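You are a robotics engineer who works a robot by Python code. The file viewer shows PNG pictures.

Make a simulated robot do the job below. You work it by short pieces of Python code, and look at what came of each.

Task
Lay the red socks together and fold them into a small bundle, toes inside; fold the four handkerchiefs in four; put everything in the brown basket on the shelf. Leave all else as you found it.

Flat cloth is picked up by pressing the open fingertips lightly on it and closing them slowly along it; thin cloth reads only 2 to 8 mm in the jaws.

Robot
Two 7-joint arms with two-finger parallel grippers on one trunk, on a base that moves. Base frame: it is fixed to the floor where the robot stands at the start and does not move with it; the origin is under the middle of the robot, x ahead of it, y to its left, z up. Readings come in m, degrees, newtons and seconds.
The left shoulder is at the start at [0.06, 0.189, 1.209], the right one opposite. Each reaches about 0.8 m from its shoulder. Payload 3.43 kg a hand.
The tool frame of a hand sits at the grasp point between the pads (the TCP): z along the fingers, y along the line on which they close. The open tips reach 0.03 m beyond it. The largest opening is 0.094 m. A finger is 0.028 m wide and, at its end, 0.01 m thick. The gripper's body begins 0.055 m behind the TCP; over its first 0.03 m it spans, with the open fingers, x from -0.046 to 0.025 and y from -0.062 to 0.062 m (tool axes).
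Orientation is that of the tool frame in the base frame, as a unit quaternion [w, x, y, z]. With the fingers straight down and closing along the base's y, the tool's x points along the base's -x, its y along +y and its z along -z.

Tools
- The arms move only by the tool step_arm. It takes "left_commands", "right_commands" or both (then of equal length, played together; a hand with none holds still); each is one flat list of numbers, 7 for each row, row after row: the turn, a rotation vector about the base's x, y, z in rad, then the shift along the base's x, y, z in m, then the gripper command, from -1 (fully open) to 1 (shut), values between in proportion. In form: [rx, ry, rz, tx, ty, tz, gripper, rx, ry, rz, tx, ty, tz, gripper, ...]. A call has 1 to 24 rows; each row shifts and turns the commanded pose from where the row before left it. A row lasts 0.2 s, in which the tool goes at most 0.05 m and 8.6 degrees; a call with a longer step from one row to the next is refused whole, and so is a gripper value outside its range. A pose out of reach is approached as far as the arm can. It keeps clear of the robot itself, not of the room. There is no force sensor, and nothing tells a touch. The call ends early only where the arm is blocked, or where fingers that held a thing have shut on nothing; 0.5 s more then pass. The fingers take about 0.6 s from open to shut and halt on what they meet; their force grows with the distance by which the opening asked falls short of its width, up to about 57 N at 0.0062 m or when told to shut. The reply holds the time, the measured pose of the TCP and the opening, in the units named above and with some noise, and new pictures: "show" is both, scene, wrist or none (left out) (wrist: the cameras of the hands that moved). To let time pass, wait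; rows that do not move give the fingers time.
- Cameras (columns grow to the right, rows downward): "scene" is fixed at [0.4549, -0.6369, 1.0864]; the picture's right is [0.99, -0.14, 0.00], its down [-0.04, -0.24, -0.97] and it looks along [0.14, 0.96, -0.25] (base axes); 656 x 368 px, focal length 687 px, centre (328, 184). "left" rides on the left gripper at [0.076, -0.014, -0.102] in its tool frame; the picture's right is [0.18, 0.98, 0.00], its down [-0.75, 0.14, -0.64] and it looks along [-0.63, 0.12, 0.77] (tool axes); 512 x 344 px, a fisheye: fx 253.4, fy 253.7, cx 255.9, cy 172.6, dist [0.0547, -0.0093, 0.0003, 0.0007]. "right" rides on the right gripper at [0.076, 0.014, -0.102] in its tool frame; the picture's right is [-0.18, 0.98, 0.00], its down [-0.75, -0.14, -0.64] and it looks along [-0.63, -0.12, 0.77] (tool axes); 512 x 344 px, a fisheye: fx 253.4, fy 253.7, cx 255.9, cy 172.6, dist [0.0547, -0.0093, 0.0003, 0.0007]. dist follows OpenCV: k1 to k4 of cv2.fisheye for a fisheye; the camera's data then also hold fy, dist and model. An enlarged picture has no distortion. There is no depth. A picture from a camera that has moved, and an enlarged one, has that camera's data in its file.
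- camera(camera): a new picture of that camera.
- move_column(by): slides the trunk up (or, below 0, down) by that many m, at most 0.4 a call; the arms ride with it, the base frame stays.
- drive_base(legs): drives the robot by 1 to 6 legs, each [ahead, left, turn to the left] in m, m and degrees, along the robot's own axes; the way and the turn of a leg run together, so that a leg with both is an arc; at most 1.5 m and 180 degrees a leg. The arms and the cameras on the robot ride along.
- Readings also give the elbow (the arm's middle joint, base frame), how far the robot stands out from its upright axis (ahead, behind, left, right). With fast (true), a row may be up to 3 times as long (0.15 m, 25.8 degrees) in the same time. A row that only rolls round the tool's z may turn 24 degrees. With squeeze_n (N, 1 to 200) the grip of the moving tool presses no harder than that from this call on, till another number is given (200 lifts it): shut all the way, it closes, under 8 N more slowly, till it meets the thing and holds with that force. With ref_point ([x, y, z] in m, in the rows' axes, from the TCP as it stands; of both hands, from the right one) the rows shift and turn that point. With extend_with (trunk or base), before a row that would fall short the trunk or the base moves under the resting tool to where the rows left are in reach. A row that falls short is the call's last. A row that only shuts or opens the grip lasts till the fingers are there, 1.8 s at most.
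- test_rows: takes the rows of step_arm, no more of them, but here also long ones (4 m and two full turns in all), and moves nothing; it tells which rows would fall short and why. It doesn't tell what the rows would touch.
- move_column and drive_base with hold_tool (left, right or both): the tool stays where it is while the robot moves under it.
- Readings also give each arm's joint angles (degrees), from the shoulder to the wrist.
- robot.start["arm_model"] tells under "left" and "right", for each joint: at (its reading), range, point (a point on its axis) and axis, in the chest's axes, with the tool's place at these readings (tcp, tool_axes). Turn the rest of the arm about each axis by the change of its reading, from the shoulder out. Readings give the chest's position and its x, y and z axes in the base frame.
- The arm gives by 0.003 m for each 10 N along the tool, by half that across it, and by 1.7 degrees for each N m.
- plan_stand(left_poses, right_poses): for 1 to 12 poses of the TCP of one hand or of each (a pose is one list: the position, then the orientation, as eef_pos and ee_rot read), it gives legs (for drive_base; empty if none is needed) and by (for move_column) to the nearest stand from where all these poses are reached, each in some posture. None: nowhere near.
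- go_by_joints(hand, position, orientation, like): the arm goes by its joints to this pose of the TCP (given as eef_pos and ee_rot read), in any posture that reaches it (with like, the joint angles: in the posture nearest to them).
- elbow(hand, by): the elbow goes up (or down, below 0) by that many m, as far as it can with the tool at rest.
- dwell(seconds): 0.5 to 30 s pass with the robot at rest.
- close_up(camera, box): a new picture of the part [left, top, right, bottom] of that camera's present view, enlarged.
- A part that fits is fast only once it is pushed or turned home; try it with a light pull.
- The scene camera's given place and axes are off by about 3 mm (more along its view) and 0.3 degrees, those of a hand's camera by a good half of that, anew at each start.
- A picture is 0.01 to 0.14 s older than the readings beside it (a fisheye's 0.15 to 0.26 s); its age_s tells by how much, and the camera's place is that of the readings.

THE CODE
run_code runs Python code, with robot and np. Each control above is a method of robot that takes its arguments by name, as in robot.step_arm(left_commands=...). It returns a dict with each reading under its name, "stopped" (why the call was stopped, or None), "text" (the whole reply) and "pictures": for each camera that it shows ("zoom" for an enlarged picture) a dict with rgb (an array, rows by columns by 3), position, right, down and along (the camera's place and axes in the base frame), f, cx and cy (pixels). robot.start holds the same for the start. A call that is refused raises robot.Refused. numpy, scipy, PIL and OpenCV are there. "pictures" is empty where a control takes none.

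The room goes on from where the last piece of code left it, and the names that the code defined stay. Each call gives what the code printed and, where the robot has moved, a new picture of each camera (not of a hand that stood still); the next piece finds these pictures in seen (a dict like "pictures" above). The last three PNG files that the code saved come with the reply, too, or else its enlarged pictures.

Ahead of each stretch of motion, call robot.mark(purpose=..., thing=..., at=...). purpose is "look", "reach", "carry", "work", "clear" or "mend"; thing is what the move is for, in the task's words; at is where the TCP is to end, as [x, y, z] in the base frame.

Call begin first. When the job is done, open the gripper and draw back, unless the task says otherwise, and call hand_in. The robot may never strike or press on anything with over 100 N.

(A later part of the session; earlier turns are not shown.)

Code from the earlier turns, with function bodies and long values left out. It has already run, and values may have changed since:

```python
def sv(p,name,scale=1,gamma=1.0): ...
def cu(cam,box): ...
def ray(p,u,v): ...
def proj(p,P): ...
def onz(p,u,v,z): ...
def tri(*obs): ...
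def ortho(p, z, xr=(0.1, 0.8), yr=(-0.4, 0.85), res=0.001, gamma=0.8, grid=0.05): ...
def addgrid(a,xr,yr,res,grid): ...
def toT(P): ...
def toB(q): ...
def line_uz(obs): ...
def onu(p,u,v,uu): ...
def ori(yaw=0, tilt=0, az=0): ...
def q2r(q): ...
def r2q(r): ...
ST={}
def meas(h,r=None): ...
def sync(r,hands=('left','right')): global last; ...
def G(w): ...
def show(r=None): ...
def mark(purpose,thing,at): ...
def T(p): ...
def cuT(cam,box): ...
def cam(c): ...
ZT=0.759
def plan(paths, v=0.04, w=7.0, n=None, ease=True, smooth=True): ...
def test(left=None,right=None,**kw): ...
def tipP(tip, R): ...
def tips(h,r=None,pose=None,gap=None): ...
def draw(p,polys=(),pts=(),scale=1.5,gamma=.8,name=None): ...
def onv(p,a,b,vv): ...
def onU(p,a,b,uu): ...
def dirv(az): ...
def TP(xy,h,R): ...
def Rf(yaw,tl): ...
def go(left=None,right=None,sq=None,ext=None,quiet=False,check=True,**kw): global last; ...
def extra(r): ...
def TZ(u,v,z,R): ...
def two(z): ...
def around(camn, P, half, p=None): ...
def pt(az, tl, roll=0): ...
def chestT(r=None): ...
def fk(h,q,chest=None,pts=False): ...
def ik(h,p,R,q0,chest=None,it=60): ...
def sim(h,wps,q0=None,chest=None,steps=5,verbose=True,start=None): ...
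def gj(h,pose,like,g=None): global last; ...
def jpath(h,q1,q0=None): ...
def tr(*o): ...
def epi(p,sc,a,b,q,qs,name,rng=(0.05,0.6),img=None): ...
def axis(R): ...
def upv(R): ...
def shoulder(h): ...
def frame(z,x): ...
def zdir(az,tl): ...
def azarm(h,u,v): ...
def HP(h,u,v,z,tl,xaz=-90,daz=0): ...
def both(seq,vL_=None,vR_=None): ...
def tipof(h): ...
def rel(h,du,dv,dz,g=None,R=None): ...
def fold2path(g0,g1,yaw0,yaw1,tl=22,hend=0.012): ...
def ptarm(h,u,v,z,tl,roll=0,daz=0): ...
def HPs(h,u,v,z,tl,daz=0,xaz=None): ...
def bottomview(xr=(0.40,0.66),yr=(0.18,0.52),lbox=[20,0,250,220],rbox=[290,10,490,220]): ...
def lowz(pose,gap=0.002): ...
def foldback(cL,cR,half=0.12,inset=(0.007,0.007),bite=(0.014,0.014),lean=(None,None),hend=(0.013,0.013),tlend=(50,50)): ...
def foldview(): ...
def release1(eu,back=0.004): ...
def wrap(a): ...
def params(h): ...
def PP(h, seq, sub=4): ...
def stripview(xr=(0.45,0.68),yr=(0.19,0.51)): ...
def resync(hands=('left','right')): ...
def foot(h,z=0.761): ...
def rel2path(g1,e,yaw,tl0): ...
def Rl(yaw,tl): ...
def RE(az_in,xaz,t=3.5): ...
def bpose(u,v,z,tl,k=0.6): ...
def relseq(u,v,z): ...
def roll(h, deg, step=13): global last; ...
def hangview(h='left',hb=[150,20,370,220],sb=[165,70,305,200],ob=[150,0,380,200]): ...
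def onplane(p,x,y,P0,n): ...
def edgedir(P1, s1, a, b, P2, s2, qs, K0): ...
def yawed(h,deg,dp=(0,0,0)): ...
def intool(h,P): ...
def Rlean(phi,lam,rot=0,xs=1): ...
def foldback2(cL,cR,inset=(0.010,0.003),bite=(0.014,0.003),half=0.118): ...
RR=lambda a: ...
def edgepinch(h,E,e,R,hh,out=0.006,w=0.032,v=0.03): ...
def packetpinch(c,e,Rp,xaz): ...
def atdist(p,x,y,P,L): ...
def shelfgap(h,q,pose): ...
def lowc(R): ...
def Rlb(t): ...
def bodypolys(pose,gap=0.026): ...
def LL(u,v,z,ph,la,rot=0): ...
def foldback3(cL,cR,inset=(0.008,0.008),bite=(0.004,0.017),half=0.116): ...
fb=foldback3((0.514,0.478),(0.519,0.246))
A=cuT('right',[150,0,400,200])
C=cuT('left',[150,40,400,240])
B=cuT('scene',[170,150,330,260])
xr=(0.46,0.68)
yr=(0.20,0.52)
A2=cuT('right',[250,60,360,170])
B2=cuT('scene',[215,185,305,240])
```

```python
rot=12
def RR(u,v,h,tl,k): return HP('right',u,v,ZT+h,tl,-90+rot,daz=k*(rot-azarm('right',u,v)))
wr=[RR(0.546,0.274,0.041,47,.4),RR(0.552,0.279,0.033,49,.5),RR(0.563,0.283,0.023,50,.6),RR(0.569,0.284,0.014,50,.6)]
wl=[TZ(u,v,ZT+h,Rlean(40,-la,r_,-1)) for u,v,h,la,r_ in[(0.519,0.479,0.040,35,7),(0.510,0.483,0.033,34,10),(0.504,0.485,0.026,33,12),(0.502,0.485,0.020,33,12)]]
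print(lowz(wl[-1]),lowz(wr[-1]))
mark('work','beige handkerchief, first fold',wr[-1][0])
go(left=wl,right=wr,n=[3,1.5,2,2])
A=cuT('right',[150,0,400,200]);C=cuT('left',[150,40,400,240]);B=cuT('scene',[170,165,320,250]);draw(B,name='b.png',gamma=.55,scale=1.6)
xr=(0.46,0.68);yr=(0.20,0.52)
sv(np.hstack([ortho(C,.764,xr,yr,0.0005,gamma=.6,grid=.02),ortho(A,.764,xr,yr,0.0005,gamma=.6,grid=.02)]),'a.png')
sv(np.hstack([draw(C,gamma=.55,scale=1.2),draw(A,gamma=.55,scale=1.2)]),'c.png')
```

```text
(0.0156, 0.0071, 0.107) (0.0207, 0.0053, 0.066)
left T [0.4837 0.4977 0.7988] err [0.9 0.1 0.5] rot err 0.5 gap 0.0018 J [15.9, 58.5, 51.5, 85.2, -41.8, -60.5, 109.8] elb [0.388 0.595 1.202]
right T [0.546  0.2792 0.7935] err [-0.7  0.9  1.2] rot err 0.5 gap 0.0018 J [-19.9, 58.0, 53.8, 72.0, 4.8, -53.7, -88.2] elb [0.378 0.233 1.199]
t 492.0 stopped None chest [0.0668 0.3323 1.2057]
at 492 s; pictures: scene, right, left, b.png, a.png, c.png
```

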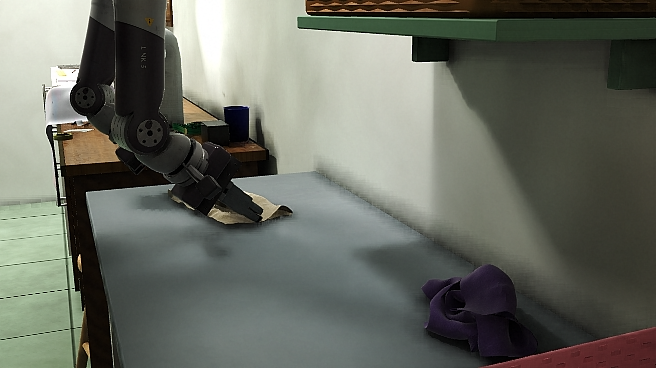

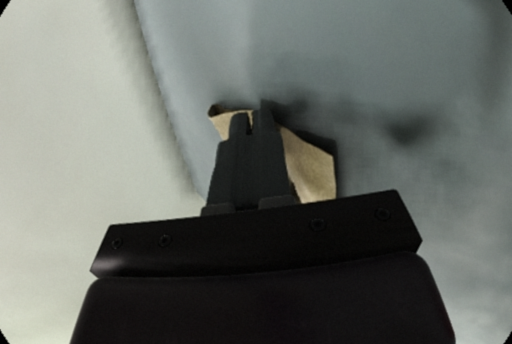

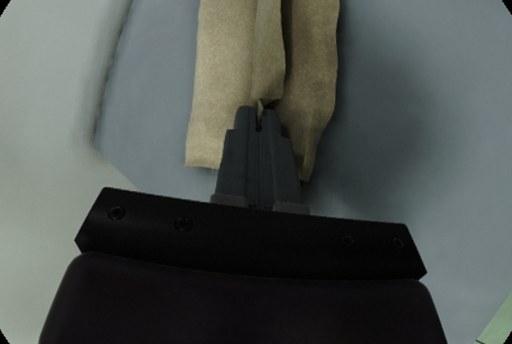

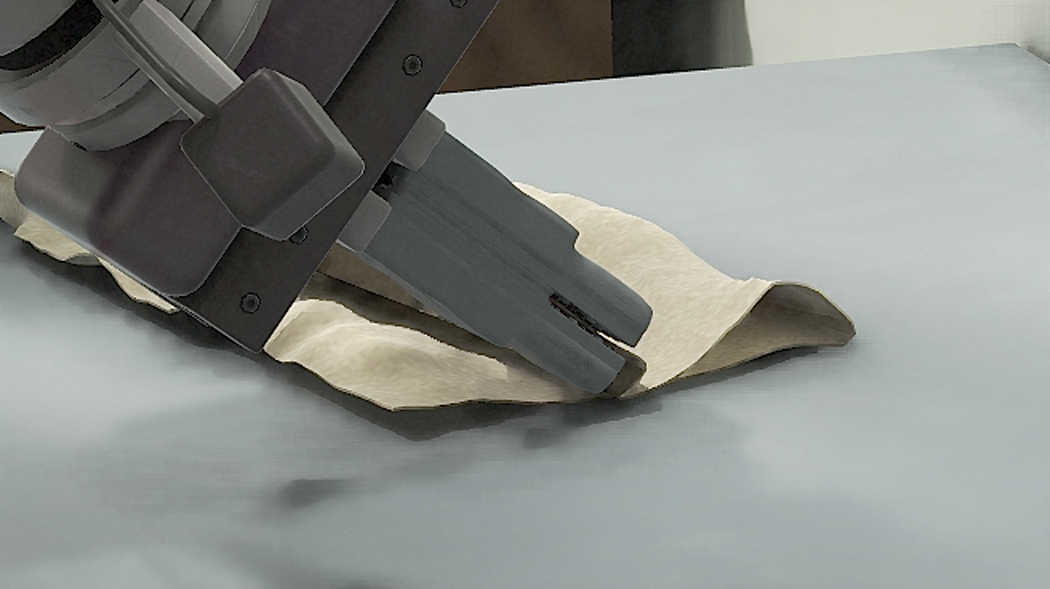

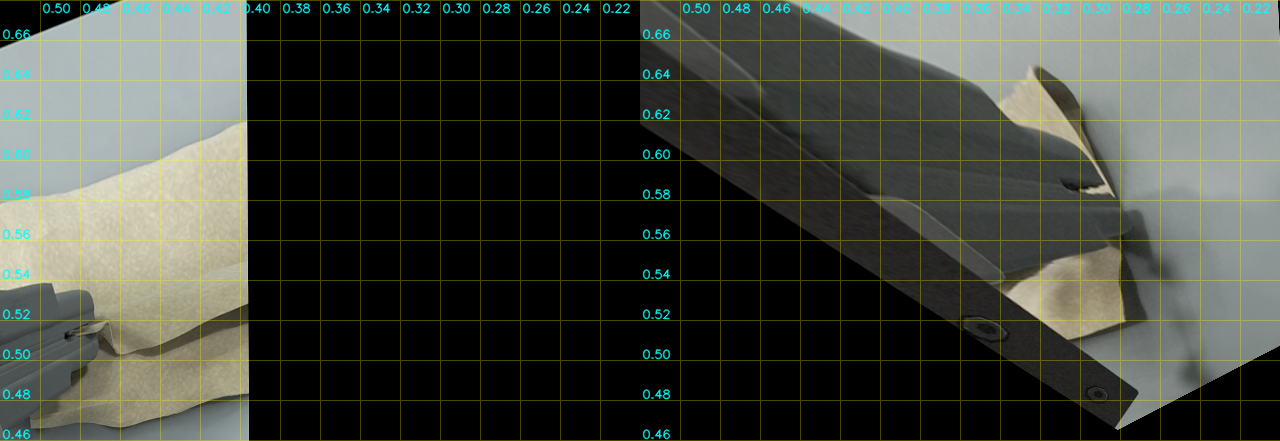

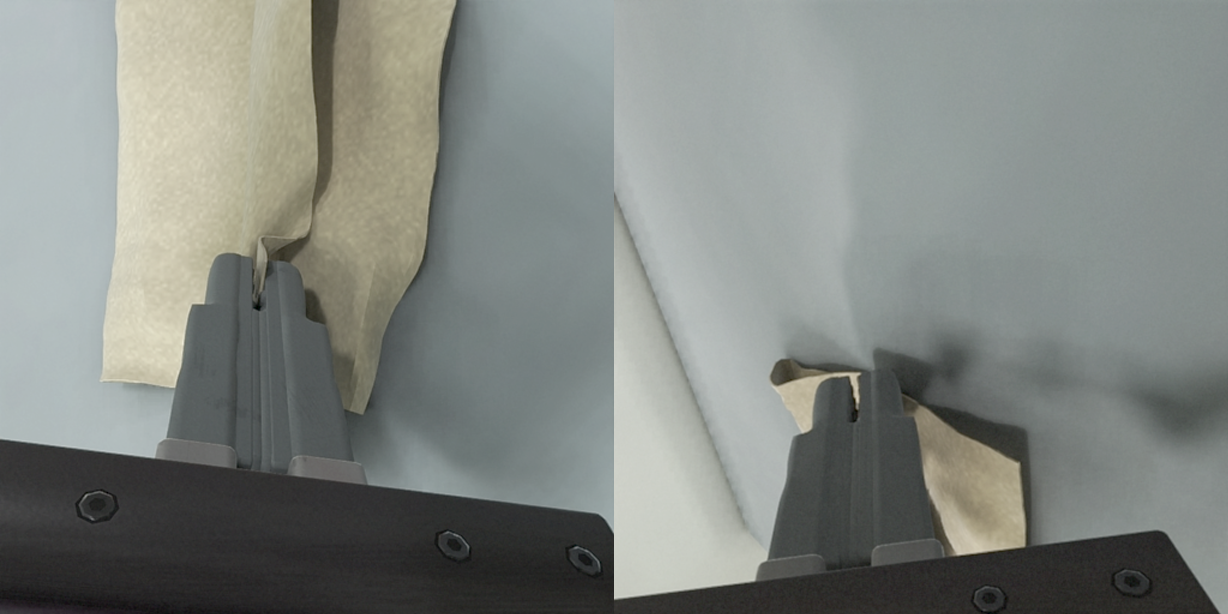

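```python
rot=15
wr=[RR(0.560,0.286,0.021,50,.6),RR(0.543,0.289,0.020,50,.6),RR(0.534,0.290,0.0145,50,.6)]
wl=[TZ(u,v,ZT+h,Rlean(40,-la,r_,-1)) for u,v,h,la,r_ in[(0.497,0.488,0.022,33,13),(0.487,0.494,0.022,33,14),(0.480,0.498,0.019,33,15)]]
mark('work','beige handkerchief, first fold',wr[-1][0])
go(left=wl,right=wr,n=[1.2,1.5,1.5])
def look3(lb=[150,40,400,240],rb=[150,0,400,200],sb=[150,165,320,255],xr=(0.42,0.68),yr=(0.22,0.56)):
    A=cuT('right',rb);C=cuT('left',lb);B=cuT('scene',sb);draw(B,name='b.png',gamma=.55,scale=1.6)
    sv(np.hstack([ortho(C,.764,xr,yr,0.0005,gamma=.6,grid=.02),ortho(A,.764,xr,yr,0.0005,gamma=.6,grid=.02)]),'a.png')
    sv(np.hstack([draw(C,gamma=.55,scale=1.2),draw(A,gamma=.55,scale=1.2)]),'c.png');return A,B,C
A,B,C=look3(lb=[120,0,400,160])
```

```text
left T [0.4611 0.5097 0.7979] err [1.  0.2 0.6] rot err 0.6 gap 0.0018 J [19.3, 58.1, 54.2, 87.0, -40.9, -63.6, 106.7] elb [0.379 0.608 1.198]
right T [0.5116 0.2852 0.7952] err [-0.4  1.8  2.4] rot err 0.3 gap 0.0018 J [-22.2, 55.8, 57.6, 75.7, 4.4, -59.0, -87.7] elb [0.368 0.241 1.201]
t 493.3 stopped None chest [0.0665 0.3326 1.2057]
at 493 s; pictures: scene, right, left, b.png, a.png, c.png
```

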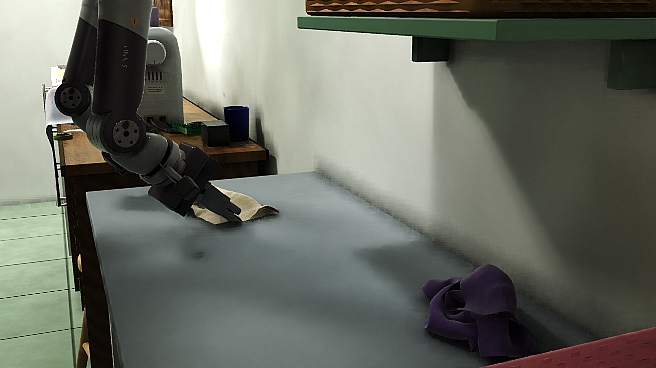

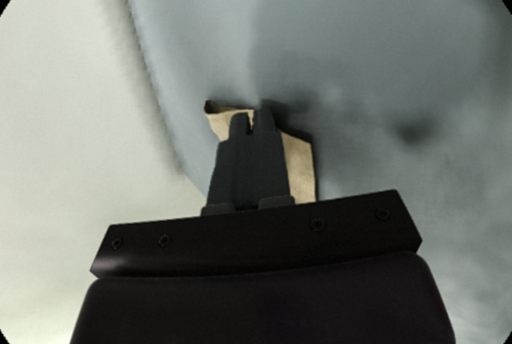

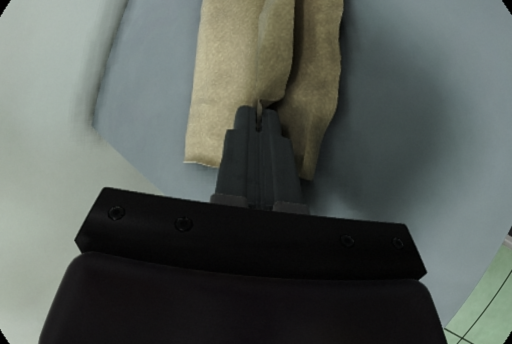

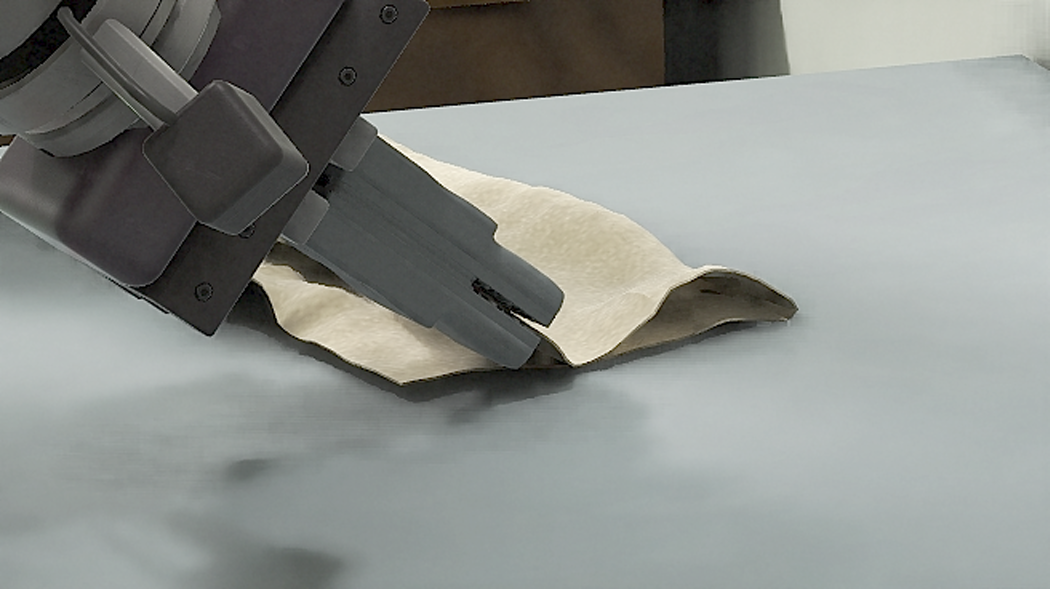

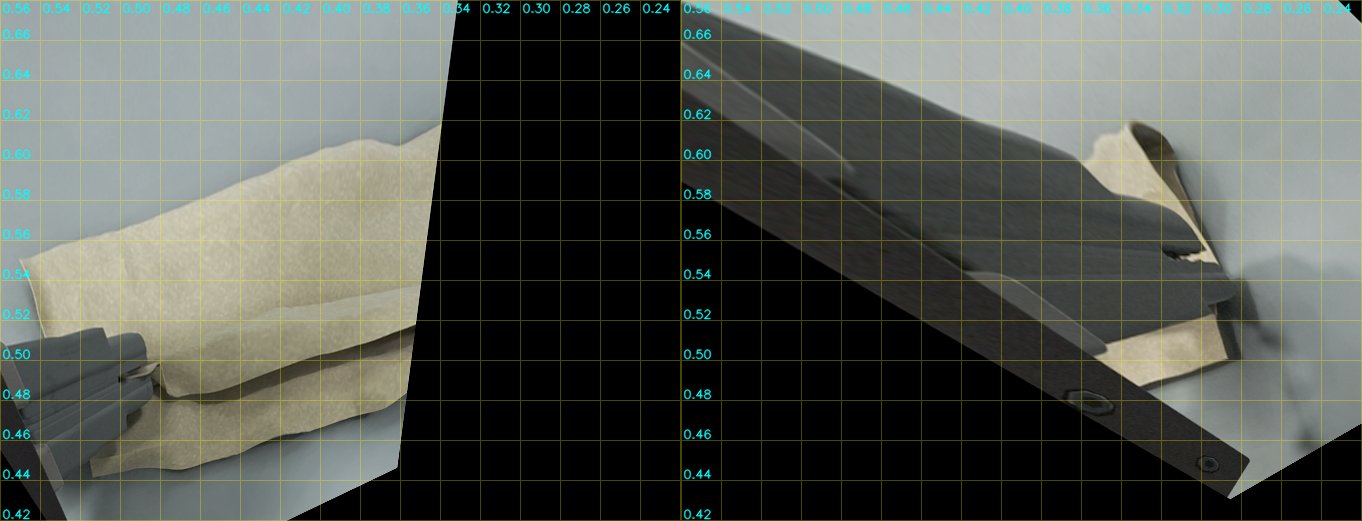

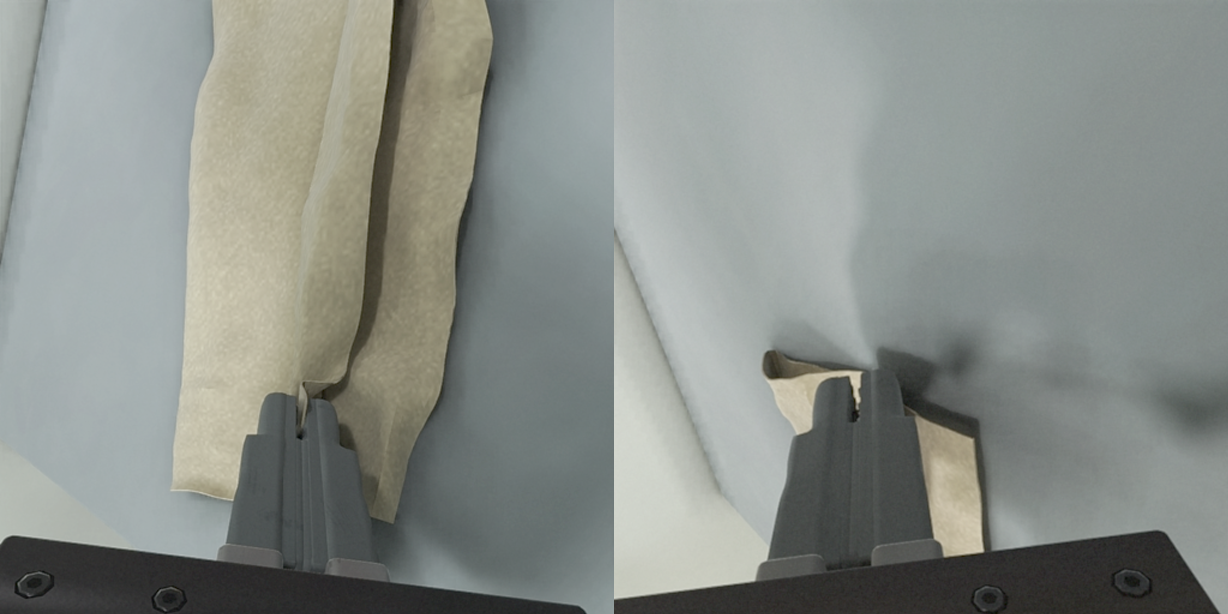

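```python
eu=dirv(15)
def seq(h):return [rel(h,*(-0.001*eu),0.005,G(.013)),rel(h,*(-0.010*eu),0.007,G(.014)),rel(h,*(-0.038*eu),0.022,G(.016))]
mark('clear','beige handkerchief',rel('right',*(-0.038*eu),0.022)[0])
go(left=seq('left'),right=seq('right'),n=[2.5,2,2.5],quiet=True);show()
A,B,C=look3(lb=[120,0,400,160]);print(params('left'))
```

```text
left T [0.4243 0.501  0.8207] err [0.8 1.2 1.4] rot err 0.2 gap 0.0165 J [20.1, 51.5, 61.7, 91.9, -39.3, -67.9, 102.3] elb [0.366 0.608 1.213]
right T [0.4749 0.2737 0.8169] err [-0.4  0.2  2.1] rot err 0.3 gap 0.0165 J [-23.1, 49.6, 62.5, 83.2, 5.0, -65.1, -87.1] elb [0.358 0.242 1.22 ]
t 495.7 stopped None chest [0.0661 0.3326 1.2085]
[np.float64(0.44329481860101533), np.float64(0.4881648762861042), np.float64(0.8000000000000002), np.float64(50.02457908931416), np.float64(-75.00000000000004), np.float64(-24.40884205262722), 0.6595744680851063]
at 496 s; pictures: scene, right, left, b.png, a.png, c.png
```

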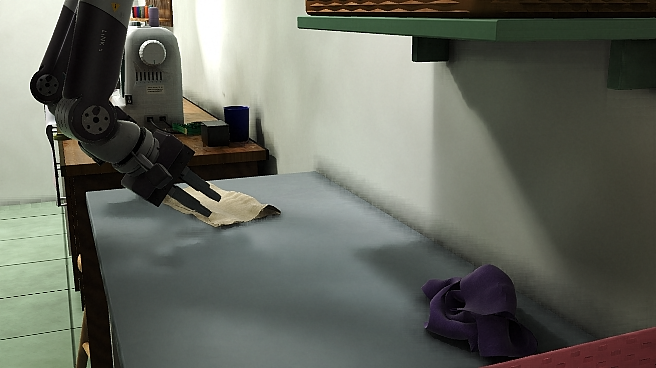

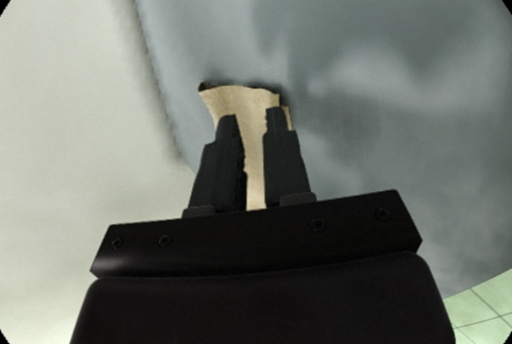

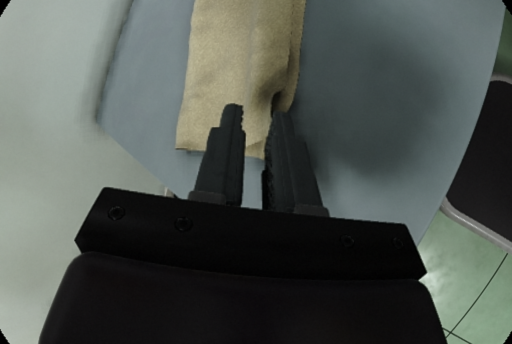

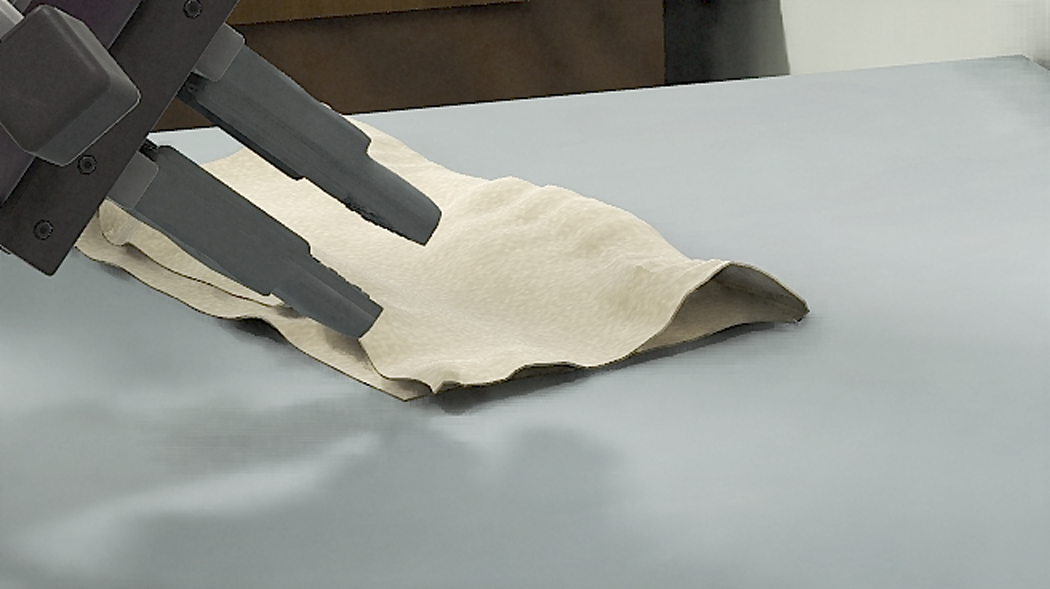

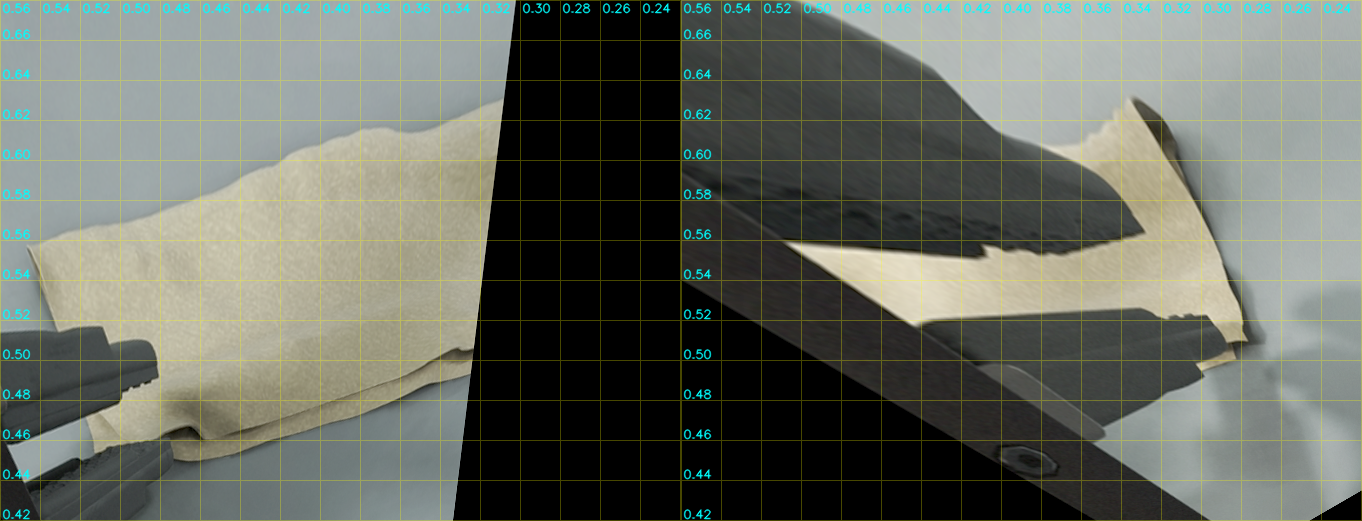

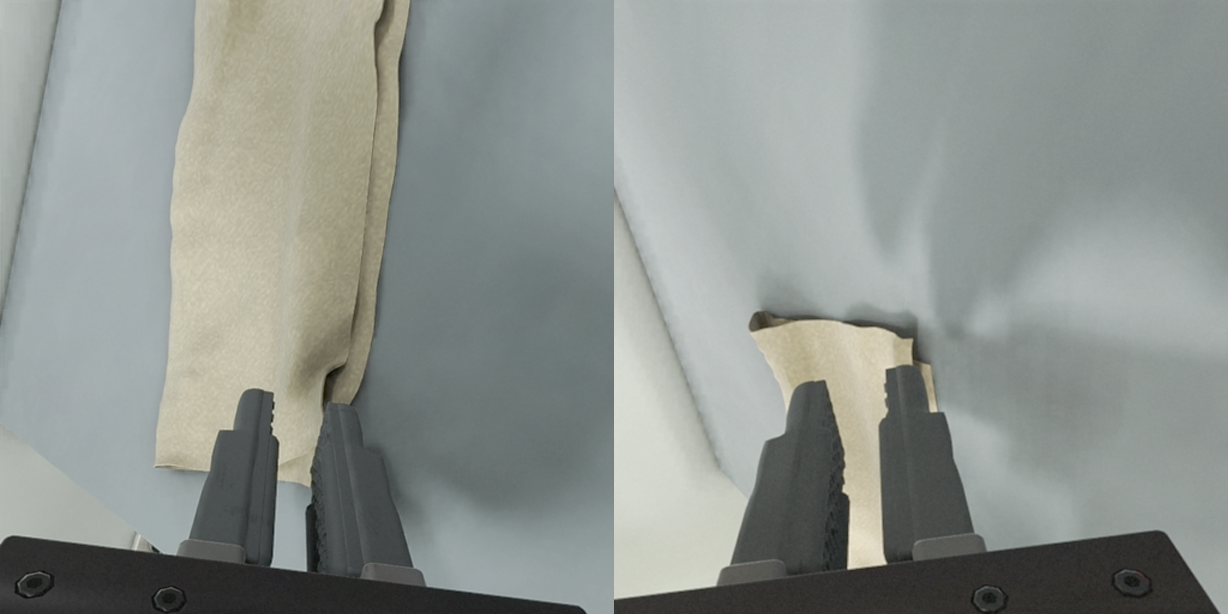

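```python
wl=PP('left',[(0.455,0.505,0.83,40,235,0,G(.025)),(0.482,0.514,0.845,22,200,0,G(.032)),(0.497,0.517,0.84,0,196,0,G(.032))],sub=3)
sim('left',wl)
wr=PP('right',[(0.475,0.22,0.83,45,-80,0,G(.02)),(0.455,0.12,0.87,40,-100,0,G(.03)),(0.45,0.04,0.895,36,-130,0,G(.04))],sub=3)
sim('right',wr)
```

```text
left [0.425 0.501 0.832] q [  9.  46.  66.  95. -20. -72.  87.] err 0.0000 wrist [0.28  0.546 0.971] elb [0.37  0.561 1.228]
left [0.429 0.503 0.844] q [  0.  41.  66.  99.  -5. -69.  77.] err 0.0002 wrist [0.288 0.521 0.991] elb [0.371 0.521 1.251]
left [0.436 0.506 0.853] q [ -3.  37.  63. 102.   0. -61.  64.] err 0.0002 wrist [0.304 0.512 1.01 ] elb [0.371 0.509 1.274]
left [0.446 0.509 0.861] q [ -2.  34.  58. 104.   0. -51.  48.] err 0.0002 wrist [0.329 0.514 1.03 ] elb [0.371 0.512 1.299]
left [0.459 0.512 0.869] q [ -1.  33.  52. 104.   0. -38.  32.] err 0.0000 wrist [0.361 0.515 1.049] elb [0.372 0.515 1.321]
left [0.471 0.514 0.873] q [ -1.  33.  47. 103.   0. -25.  23.] err 0.0002 wrist [0.394 0.516 1.063] elb [0.374 0.516 1.335]
left [0.48  0.516 0.874] q [ -1.  35.  42. 100.   0. -12.  19.] err 0.0002 wrist [0.427 0.516 1.072] elb [0.378 0.517 1.34 ]
left [0.489 0.517 0.873] q [-1. 38. 38. 95. -0.  1. 18.] err 0.0002 wrist [0.461 0.517 1.076] elb [0.386 0.518 1.338]
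left [0.497 0.517 0.87 ] q [-0. 43. 33. 89. -0. 14. 17.] err 0.0001 wrist [0.497 0.517 1.075] elb [0.396 0.518 1.328]
right [0.468 0.258 0.826] q [-20.  47.  63.  87.   3. -65. -87.] err 0.0000 wrist [0.321 0.214 0.963] elb [0.362 0.229 1.232]
right [0.461 0.238 0.839] q [-16.  43.  64.  91.   1. -64. -88.] err 0.0001 wrist [0.317 0.199 0.979] elb [0.364 0.213 1.248]
right [0.454 0.215 0.851] q [-13.  39.  64.  95.   0. -63. -88.] err 0.0001 wrist [0.313 0.185 0.996] elb [0.364 0.196 1.264]
right [0.447 0.187 0.865] q [ -8.  34.  64. 100.   0. -62. -88.] err 0.0001 wrist [0.307 0.168 1.015] elb [0.363 0.176 1.282]
right [0.44  0.153 0.88 ] q [ -2.  30.  64. 105.   0. -61. -87.] err 0.0001 wrist [0.304 0.149 1.034] elb [0.359 0.151 1.301]
right [0.436 0.121 0.893] q [  4.  27.  62. 109.  -0. -58. -85.] err 0.0001 wrist [0.304 0.131 1.05 ] elb [0.354 0.127 1.318]
right [0.434 0.094 0.903] q [  9.  24.  60. 111.  -0. -54. -82.] err 0.0001 wrist [0.308 0.114 1.063] elb [0.348 0.108 1.333]
right [0.433 0.069 0.912] q [ 13.  23.  58. 113.  -0. -51. -78.] err 0.0001 wrist [0.312 0.098 1.075] elb [0.341 0.091 1.346]
right [0.433 0.045 0.919] q [ 17.  21.  56. 113.  -0. -47. -72.] err 0.0001 wrist [0.318 0.082 1.085] elb [0.334 0.077 1.357]
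at 496 s; pictures: none, as the robot has not moved
```

```python
wr=PP('right',[(0.475,0.22,0.83,45,-90,0,G(.02)),(0.455,0.13,0.87,40,-130,0,G(.03)),(0.45,0.05,0.895,36,-175,0,G(.042))],sub=3)
mark('reach','beige handkerchief, left end',wl[-1][0])
go(left=wl,right=wr,v=0.03,w=7)
C=cuT('left',[60,0,400,200]);C2=cuT('left',[250,0,512,200]);B=cuT('scene',[150,165,320,255]);draw(B,name='b.png',gamma=.55,scale=1.6)
xr=(0.42,0.66);yr=(0.25,0.58)
sv(np.hstack([ortho(C,.764,xr,yr,0.0005,gamma=.6,grid=.02),ortho(C2,.764,xr,yr,0.0005,gamma=.6,grid=.02)]),'a.png')
draw(C,name='c.png',gamma=.55,scale=1.6)
```

```text
left T [0.4984 0.518  0.8711] err [1.4 1.  1.1] rot err 0.6 gap 0.0325 J [-0.4, 51.1, 17.1, 100.0, -2.1, 11.9, 18.7] elb [0.409 0.518 1.335]
right T [0.4324 0.0546 0.9215] err [-0.6 -0.2  2.2] rot err 0.2 gap 0.0405 J [15.9, 20.2, 56.7, 114.4, -0.3, -47.3, -25.1] elb [0.333 0.083 1.36 ]
t 501.3 stopped None chest [0.0666 0.3312 1.2087]
at 501 s; pictures: scene, right, left, b.png, a.png, c.png
```

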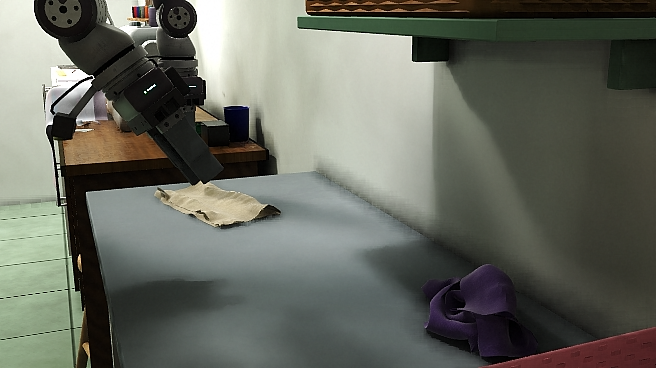

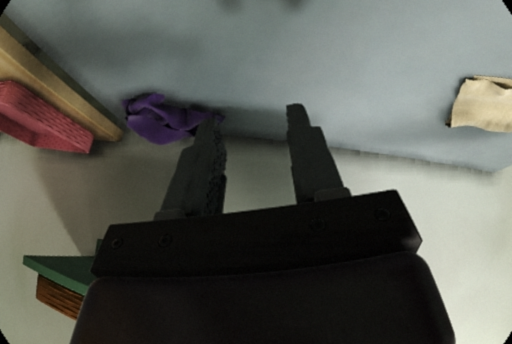

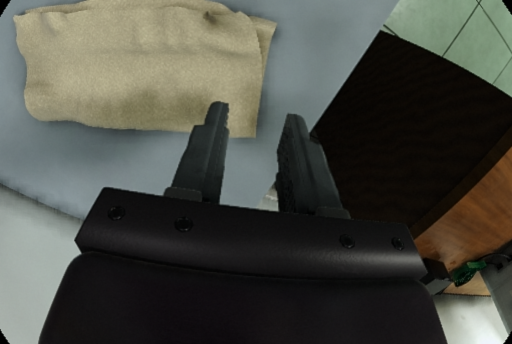

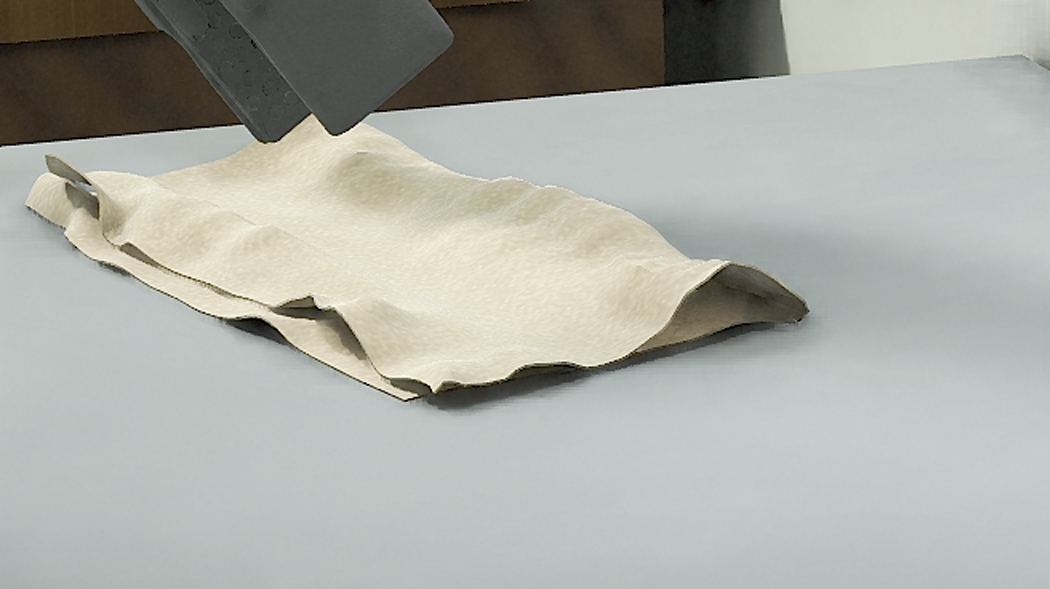

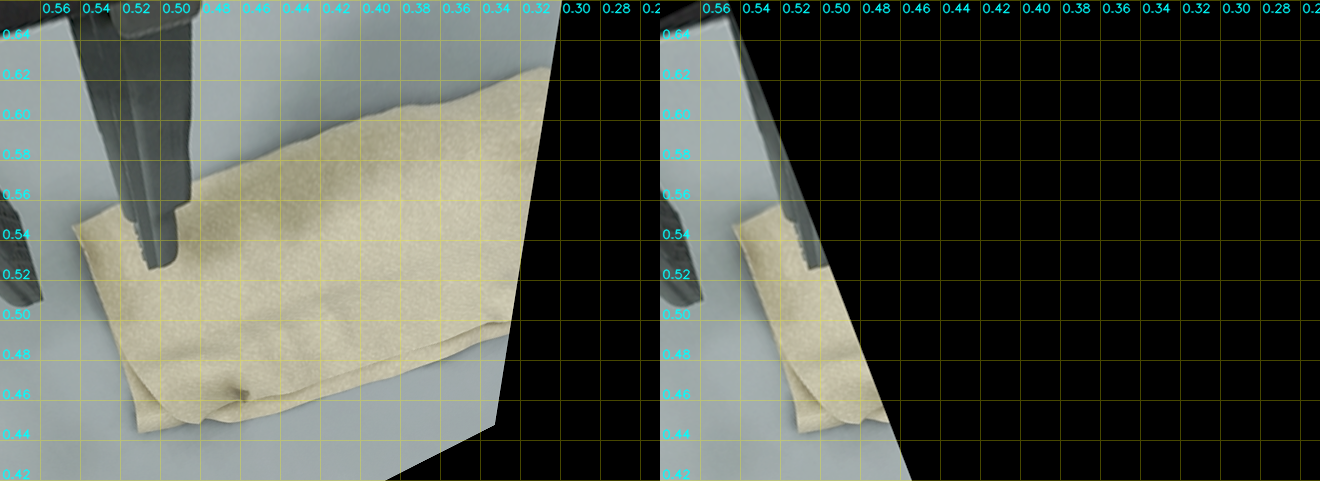

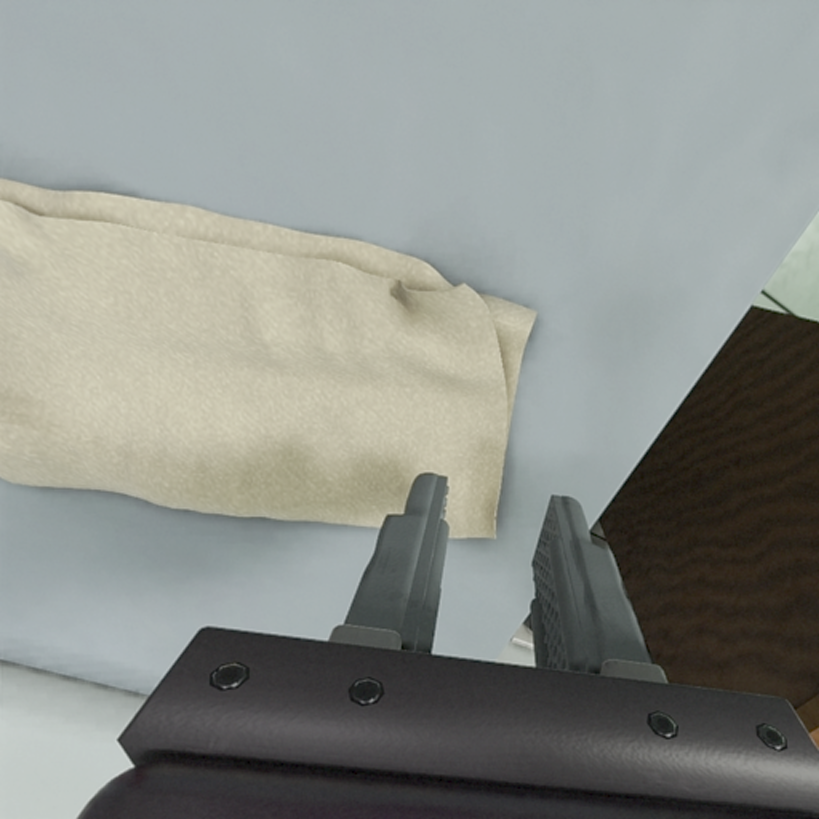

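```python
C=cuT('left',[0,0,330,190]);A=cuT('right',[430,50,512,150])
xr=(0.42,0.66);yr=(0.25,0.58)
sv(np.hstack([ortho(C,.764,xr,yr,0.0005,gamma=.6,grid=.02),ortho(A,.764,xr,yr,0.0005,gamma=.6,grid=.02)]),'a.png')
C3=cuT('left',[200,0,320,150]);draw(C3,name='c.png',gamma=.55,scale=1.6)
```

```text
at 501 s; pictures: a.png, c.png
```

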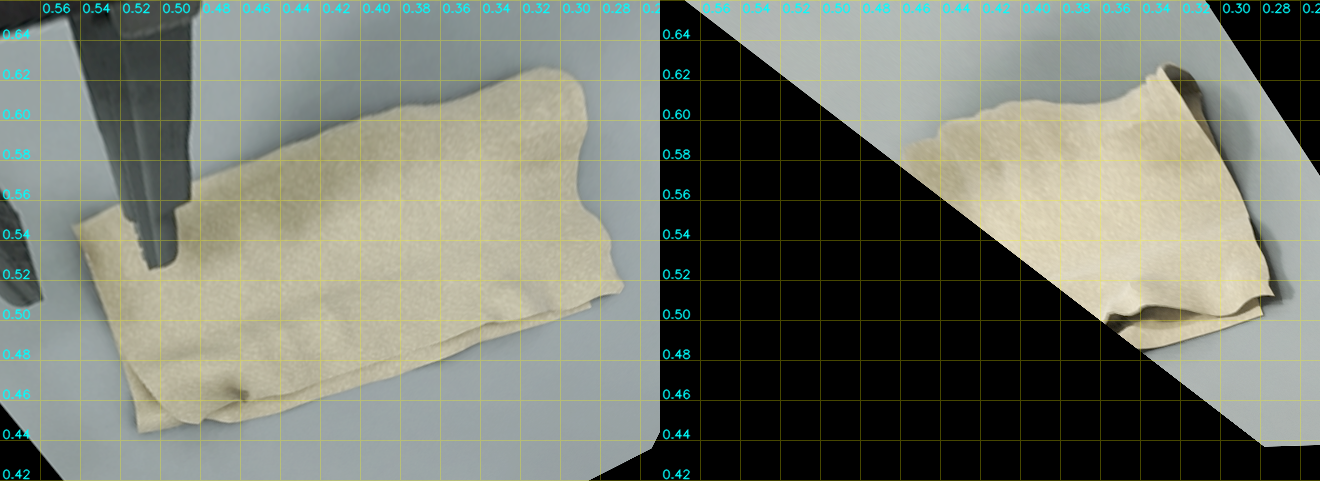

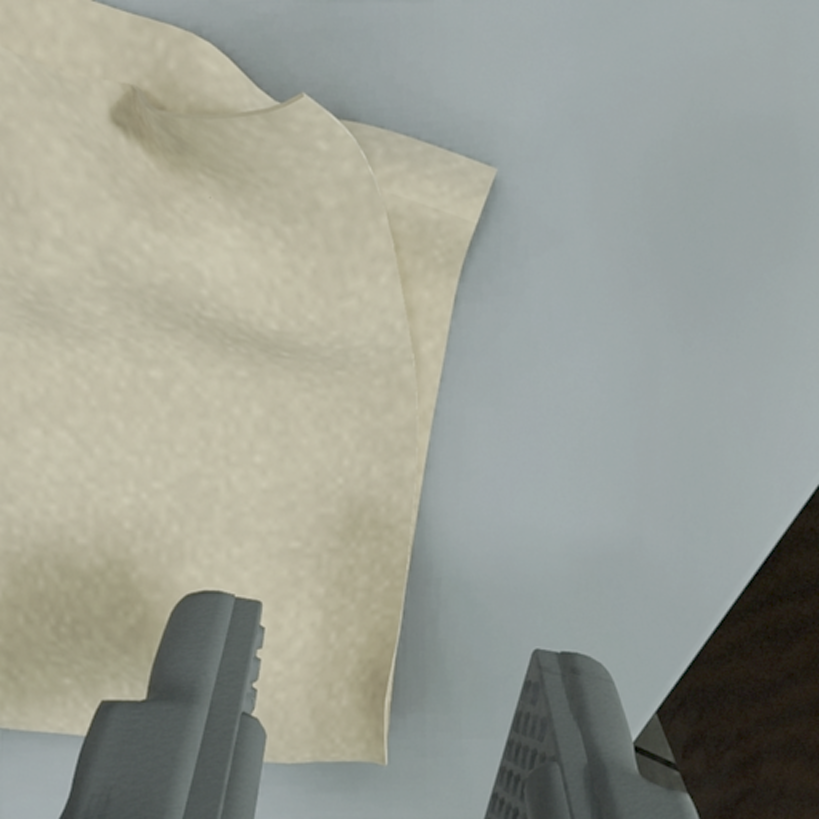

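```python
yaw0=17.5;e=dirv(-90+yaw0);Em=np.array([0.4965,0.5268])
mark('work','beige handkerchief, second fold',TP(Em,0,Rl(yaw0,3.5)))
g0=edgepinch('left',Em,e,Rl(yaw0,3.5),-0.002,out=0.006,w=0.034)
show();print(g0)
C3=cuT('left',[170,20,340,180]);draw(C3,name='c.png',gamma=.55,scale=1.6)
B=cuT('scene',[140,165,300,250]);draw(B,name='b.png',gamma=.55,scale=1.6)
```

```text
left T [0.5049 0.5051 0.7938] err [1.2 1.4 1.9] rot err 0.4 gap 0.0018 J [-0.5, 61.9, 23.4, 86.4, 22.5, 7.7, -4.0] elb [0.426 0.517 1.262]
right T [0.4327 0.0548 0.9217] err [-0.4 -0.1  2.4] rot err 0.2 gap 0.0405 J [15.9, 20.2, 56.7, 114.4, -0.3, -47.3, -25.1] elb [0.332 0.083 1.36 ]
t 505.0 stopped None chest [0.0662 0.3314 1.2085]
[0.5043 0.502 ]
at 505 s; pictures: scene, left, c.png, b.png
```

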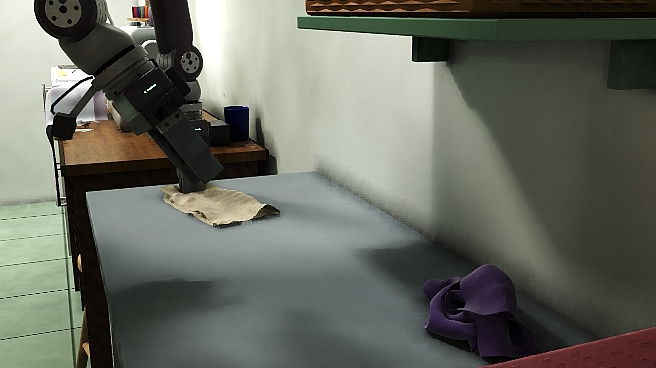

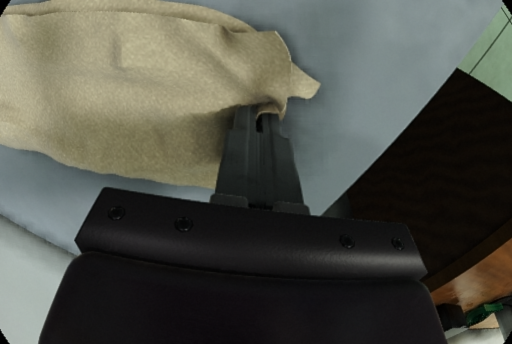

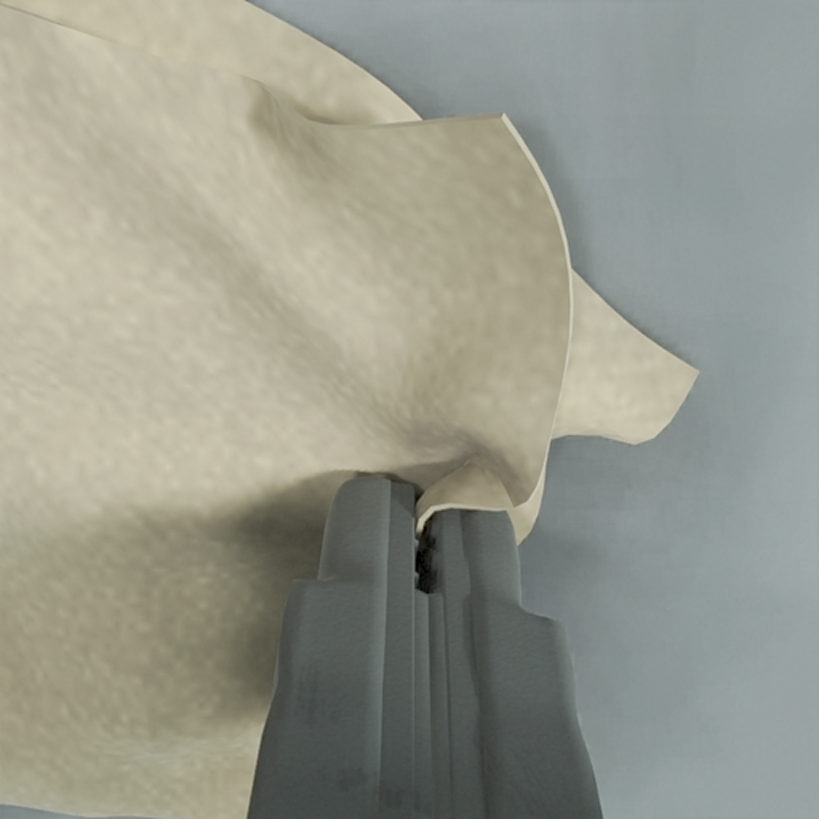

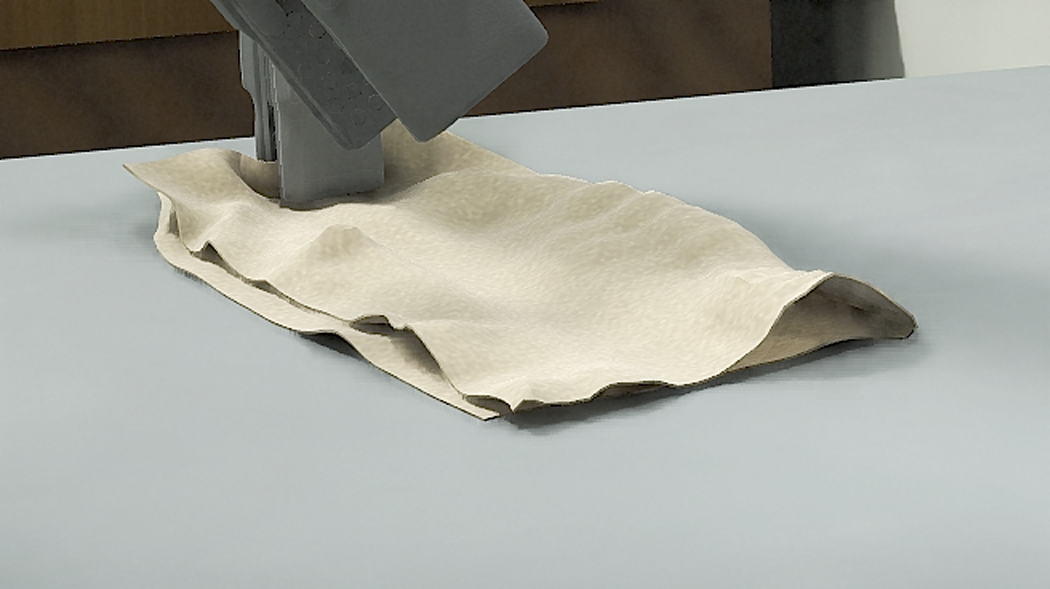

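```python
print(tipof('left'),ST['left'][2])
yaw1=16;e1=dirv(-90+yaw1);Rm_=np.array([0.557,0.296]);g1=Rm_-0.036*e1
def fold2big(g0,g1,yaw0,yaw1,tl=14,hend=0.012,k=1.0):
    g0=np.array(g0);g1=np.array(g1);r=np.linalg.norm(g1-g0)/2;W_=[]
    for a,hk,t in[(0.05,0.40,-0.05),(0.22,0.80,-0.3),(0.5,1.02,-0.6),(0.78,0.80,-0.85),(0.95,0.40,-1),(1.0,None,-1)]:
        R=Rl(yaw0+(yaw1-yaw0)*a,t*tl);W_.append((TP(g0+(g1-g0)*a,hend if hk is None else hk*r*k+0.004,R),R))
    return W_
f2=fold2big(g0,g1,yaw0,yaw1);print(g1);sim('left',f2)
mark('work','beige handkerchief, second fold',f2[-1][0])
go(left=f2[:1],v=0.015)
C3=cuT('left',[150,0,360,190]);draw(C3,name='c.png',gamma=.55,scale=1.6)
B=cuT('scene',[140,160,300,245]);draw(B,name='b.png',gamma=.55,scale=1.6)
A=cuT('right',[430,50,512,150]);draw(A,name='a.png',gamma=.55,scale=1.6)
```

```text
[0.5043 0.502  0.762 ] 1.0
[0.5471 0.3306]
left [0.507 0.493 0.828] q [-4. 61. 14. 94. -3. 11. 25.] err 0.0001 wrist [0.507 0.491 1.033] elb [0.425 0.497 1.293]
left [0.514 0.462 0.864] q [-10.  57.  13.  95. -12.  18.  39.] err 0.0002 wrist [0.519 0.448 1.068] elb [0.414 0.467 1.319]
left [0.527 0.412 0.883] q [-18.  58.  10.  89. -14.  29.  48.] err 0.0000 wrist [0.536 0.383 1.085] elb [0.405 0.427 1.321]
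left [0.539 0.362 0.863] q [-25.  67.   6.  78. -15.  38.  53.] err 0.0000 wrist [0.551 0.322 1.064] elb [0.404 0.39  1.283]
left [0.547 0.332 0.827] q [-28.  78.   3.  66. -14.  44.  56.] err 0.0000 wrist [0.561 0.285 1.026] elb [0.404 0.369 1.233]
left [0.549 0.324 0.8  ] q [-29.  84.   2.  59. -14.  46.  56.] err 0.0001 wrist [0.563 0.276 0.999] elb [0.403 0.365 1.202]
left T [0.5073 0.4938 0.8293] err [0.7 0.7 1. ] rot err 0.3 gap 0.0018 J [-4.2, 60.3, 14.6, 94.9, -4.6, 10.4, 26.2] elb [0.425 0.497 1.295]
right T [0.4327 0.0546 0.9216] err [-0.3 -0.2  2.3] rot err 0.2 gap 0.0405 J [15.9, 20.1, 56.7, 114.4, -0.3, -47.3, -25.1] elb [0.332 0.083 1.36 ]
t 506.3 stopped None chest [0.0665 0.3312 1.2086]
at 506 s; pictures: scene, left, c.png, b.png, a.png
```

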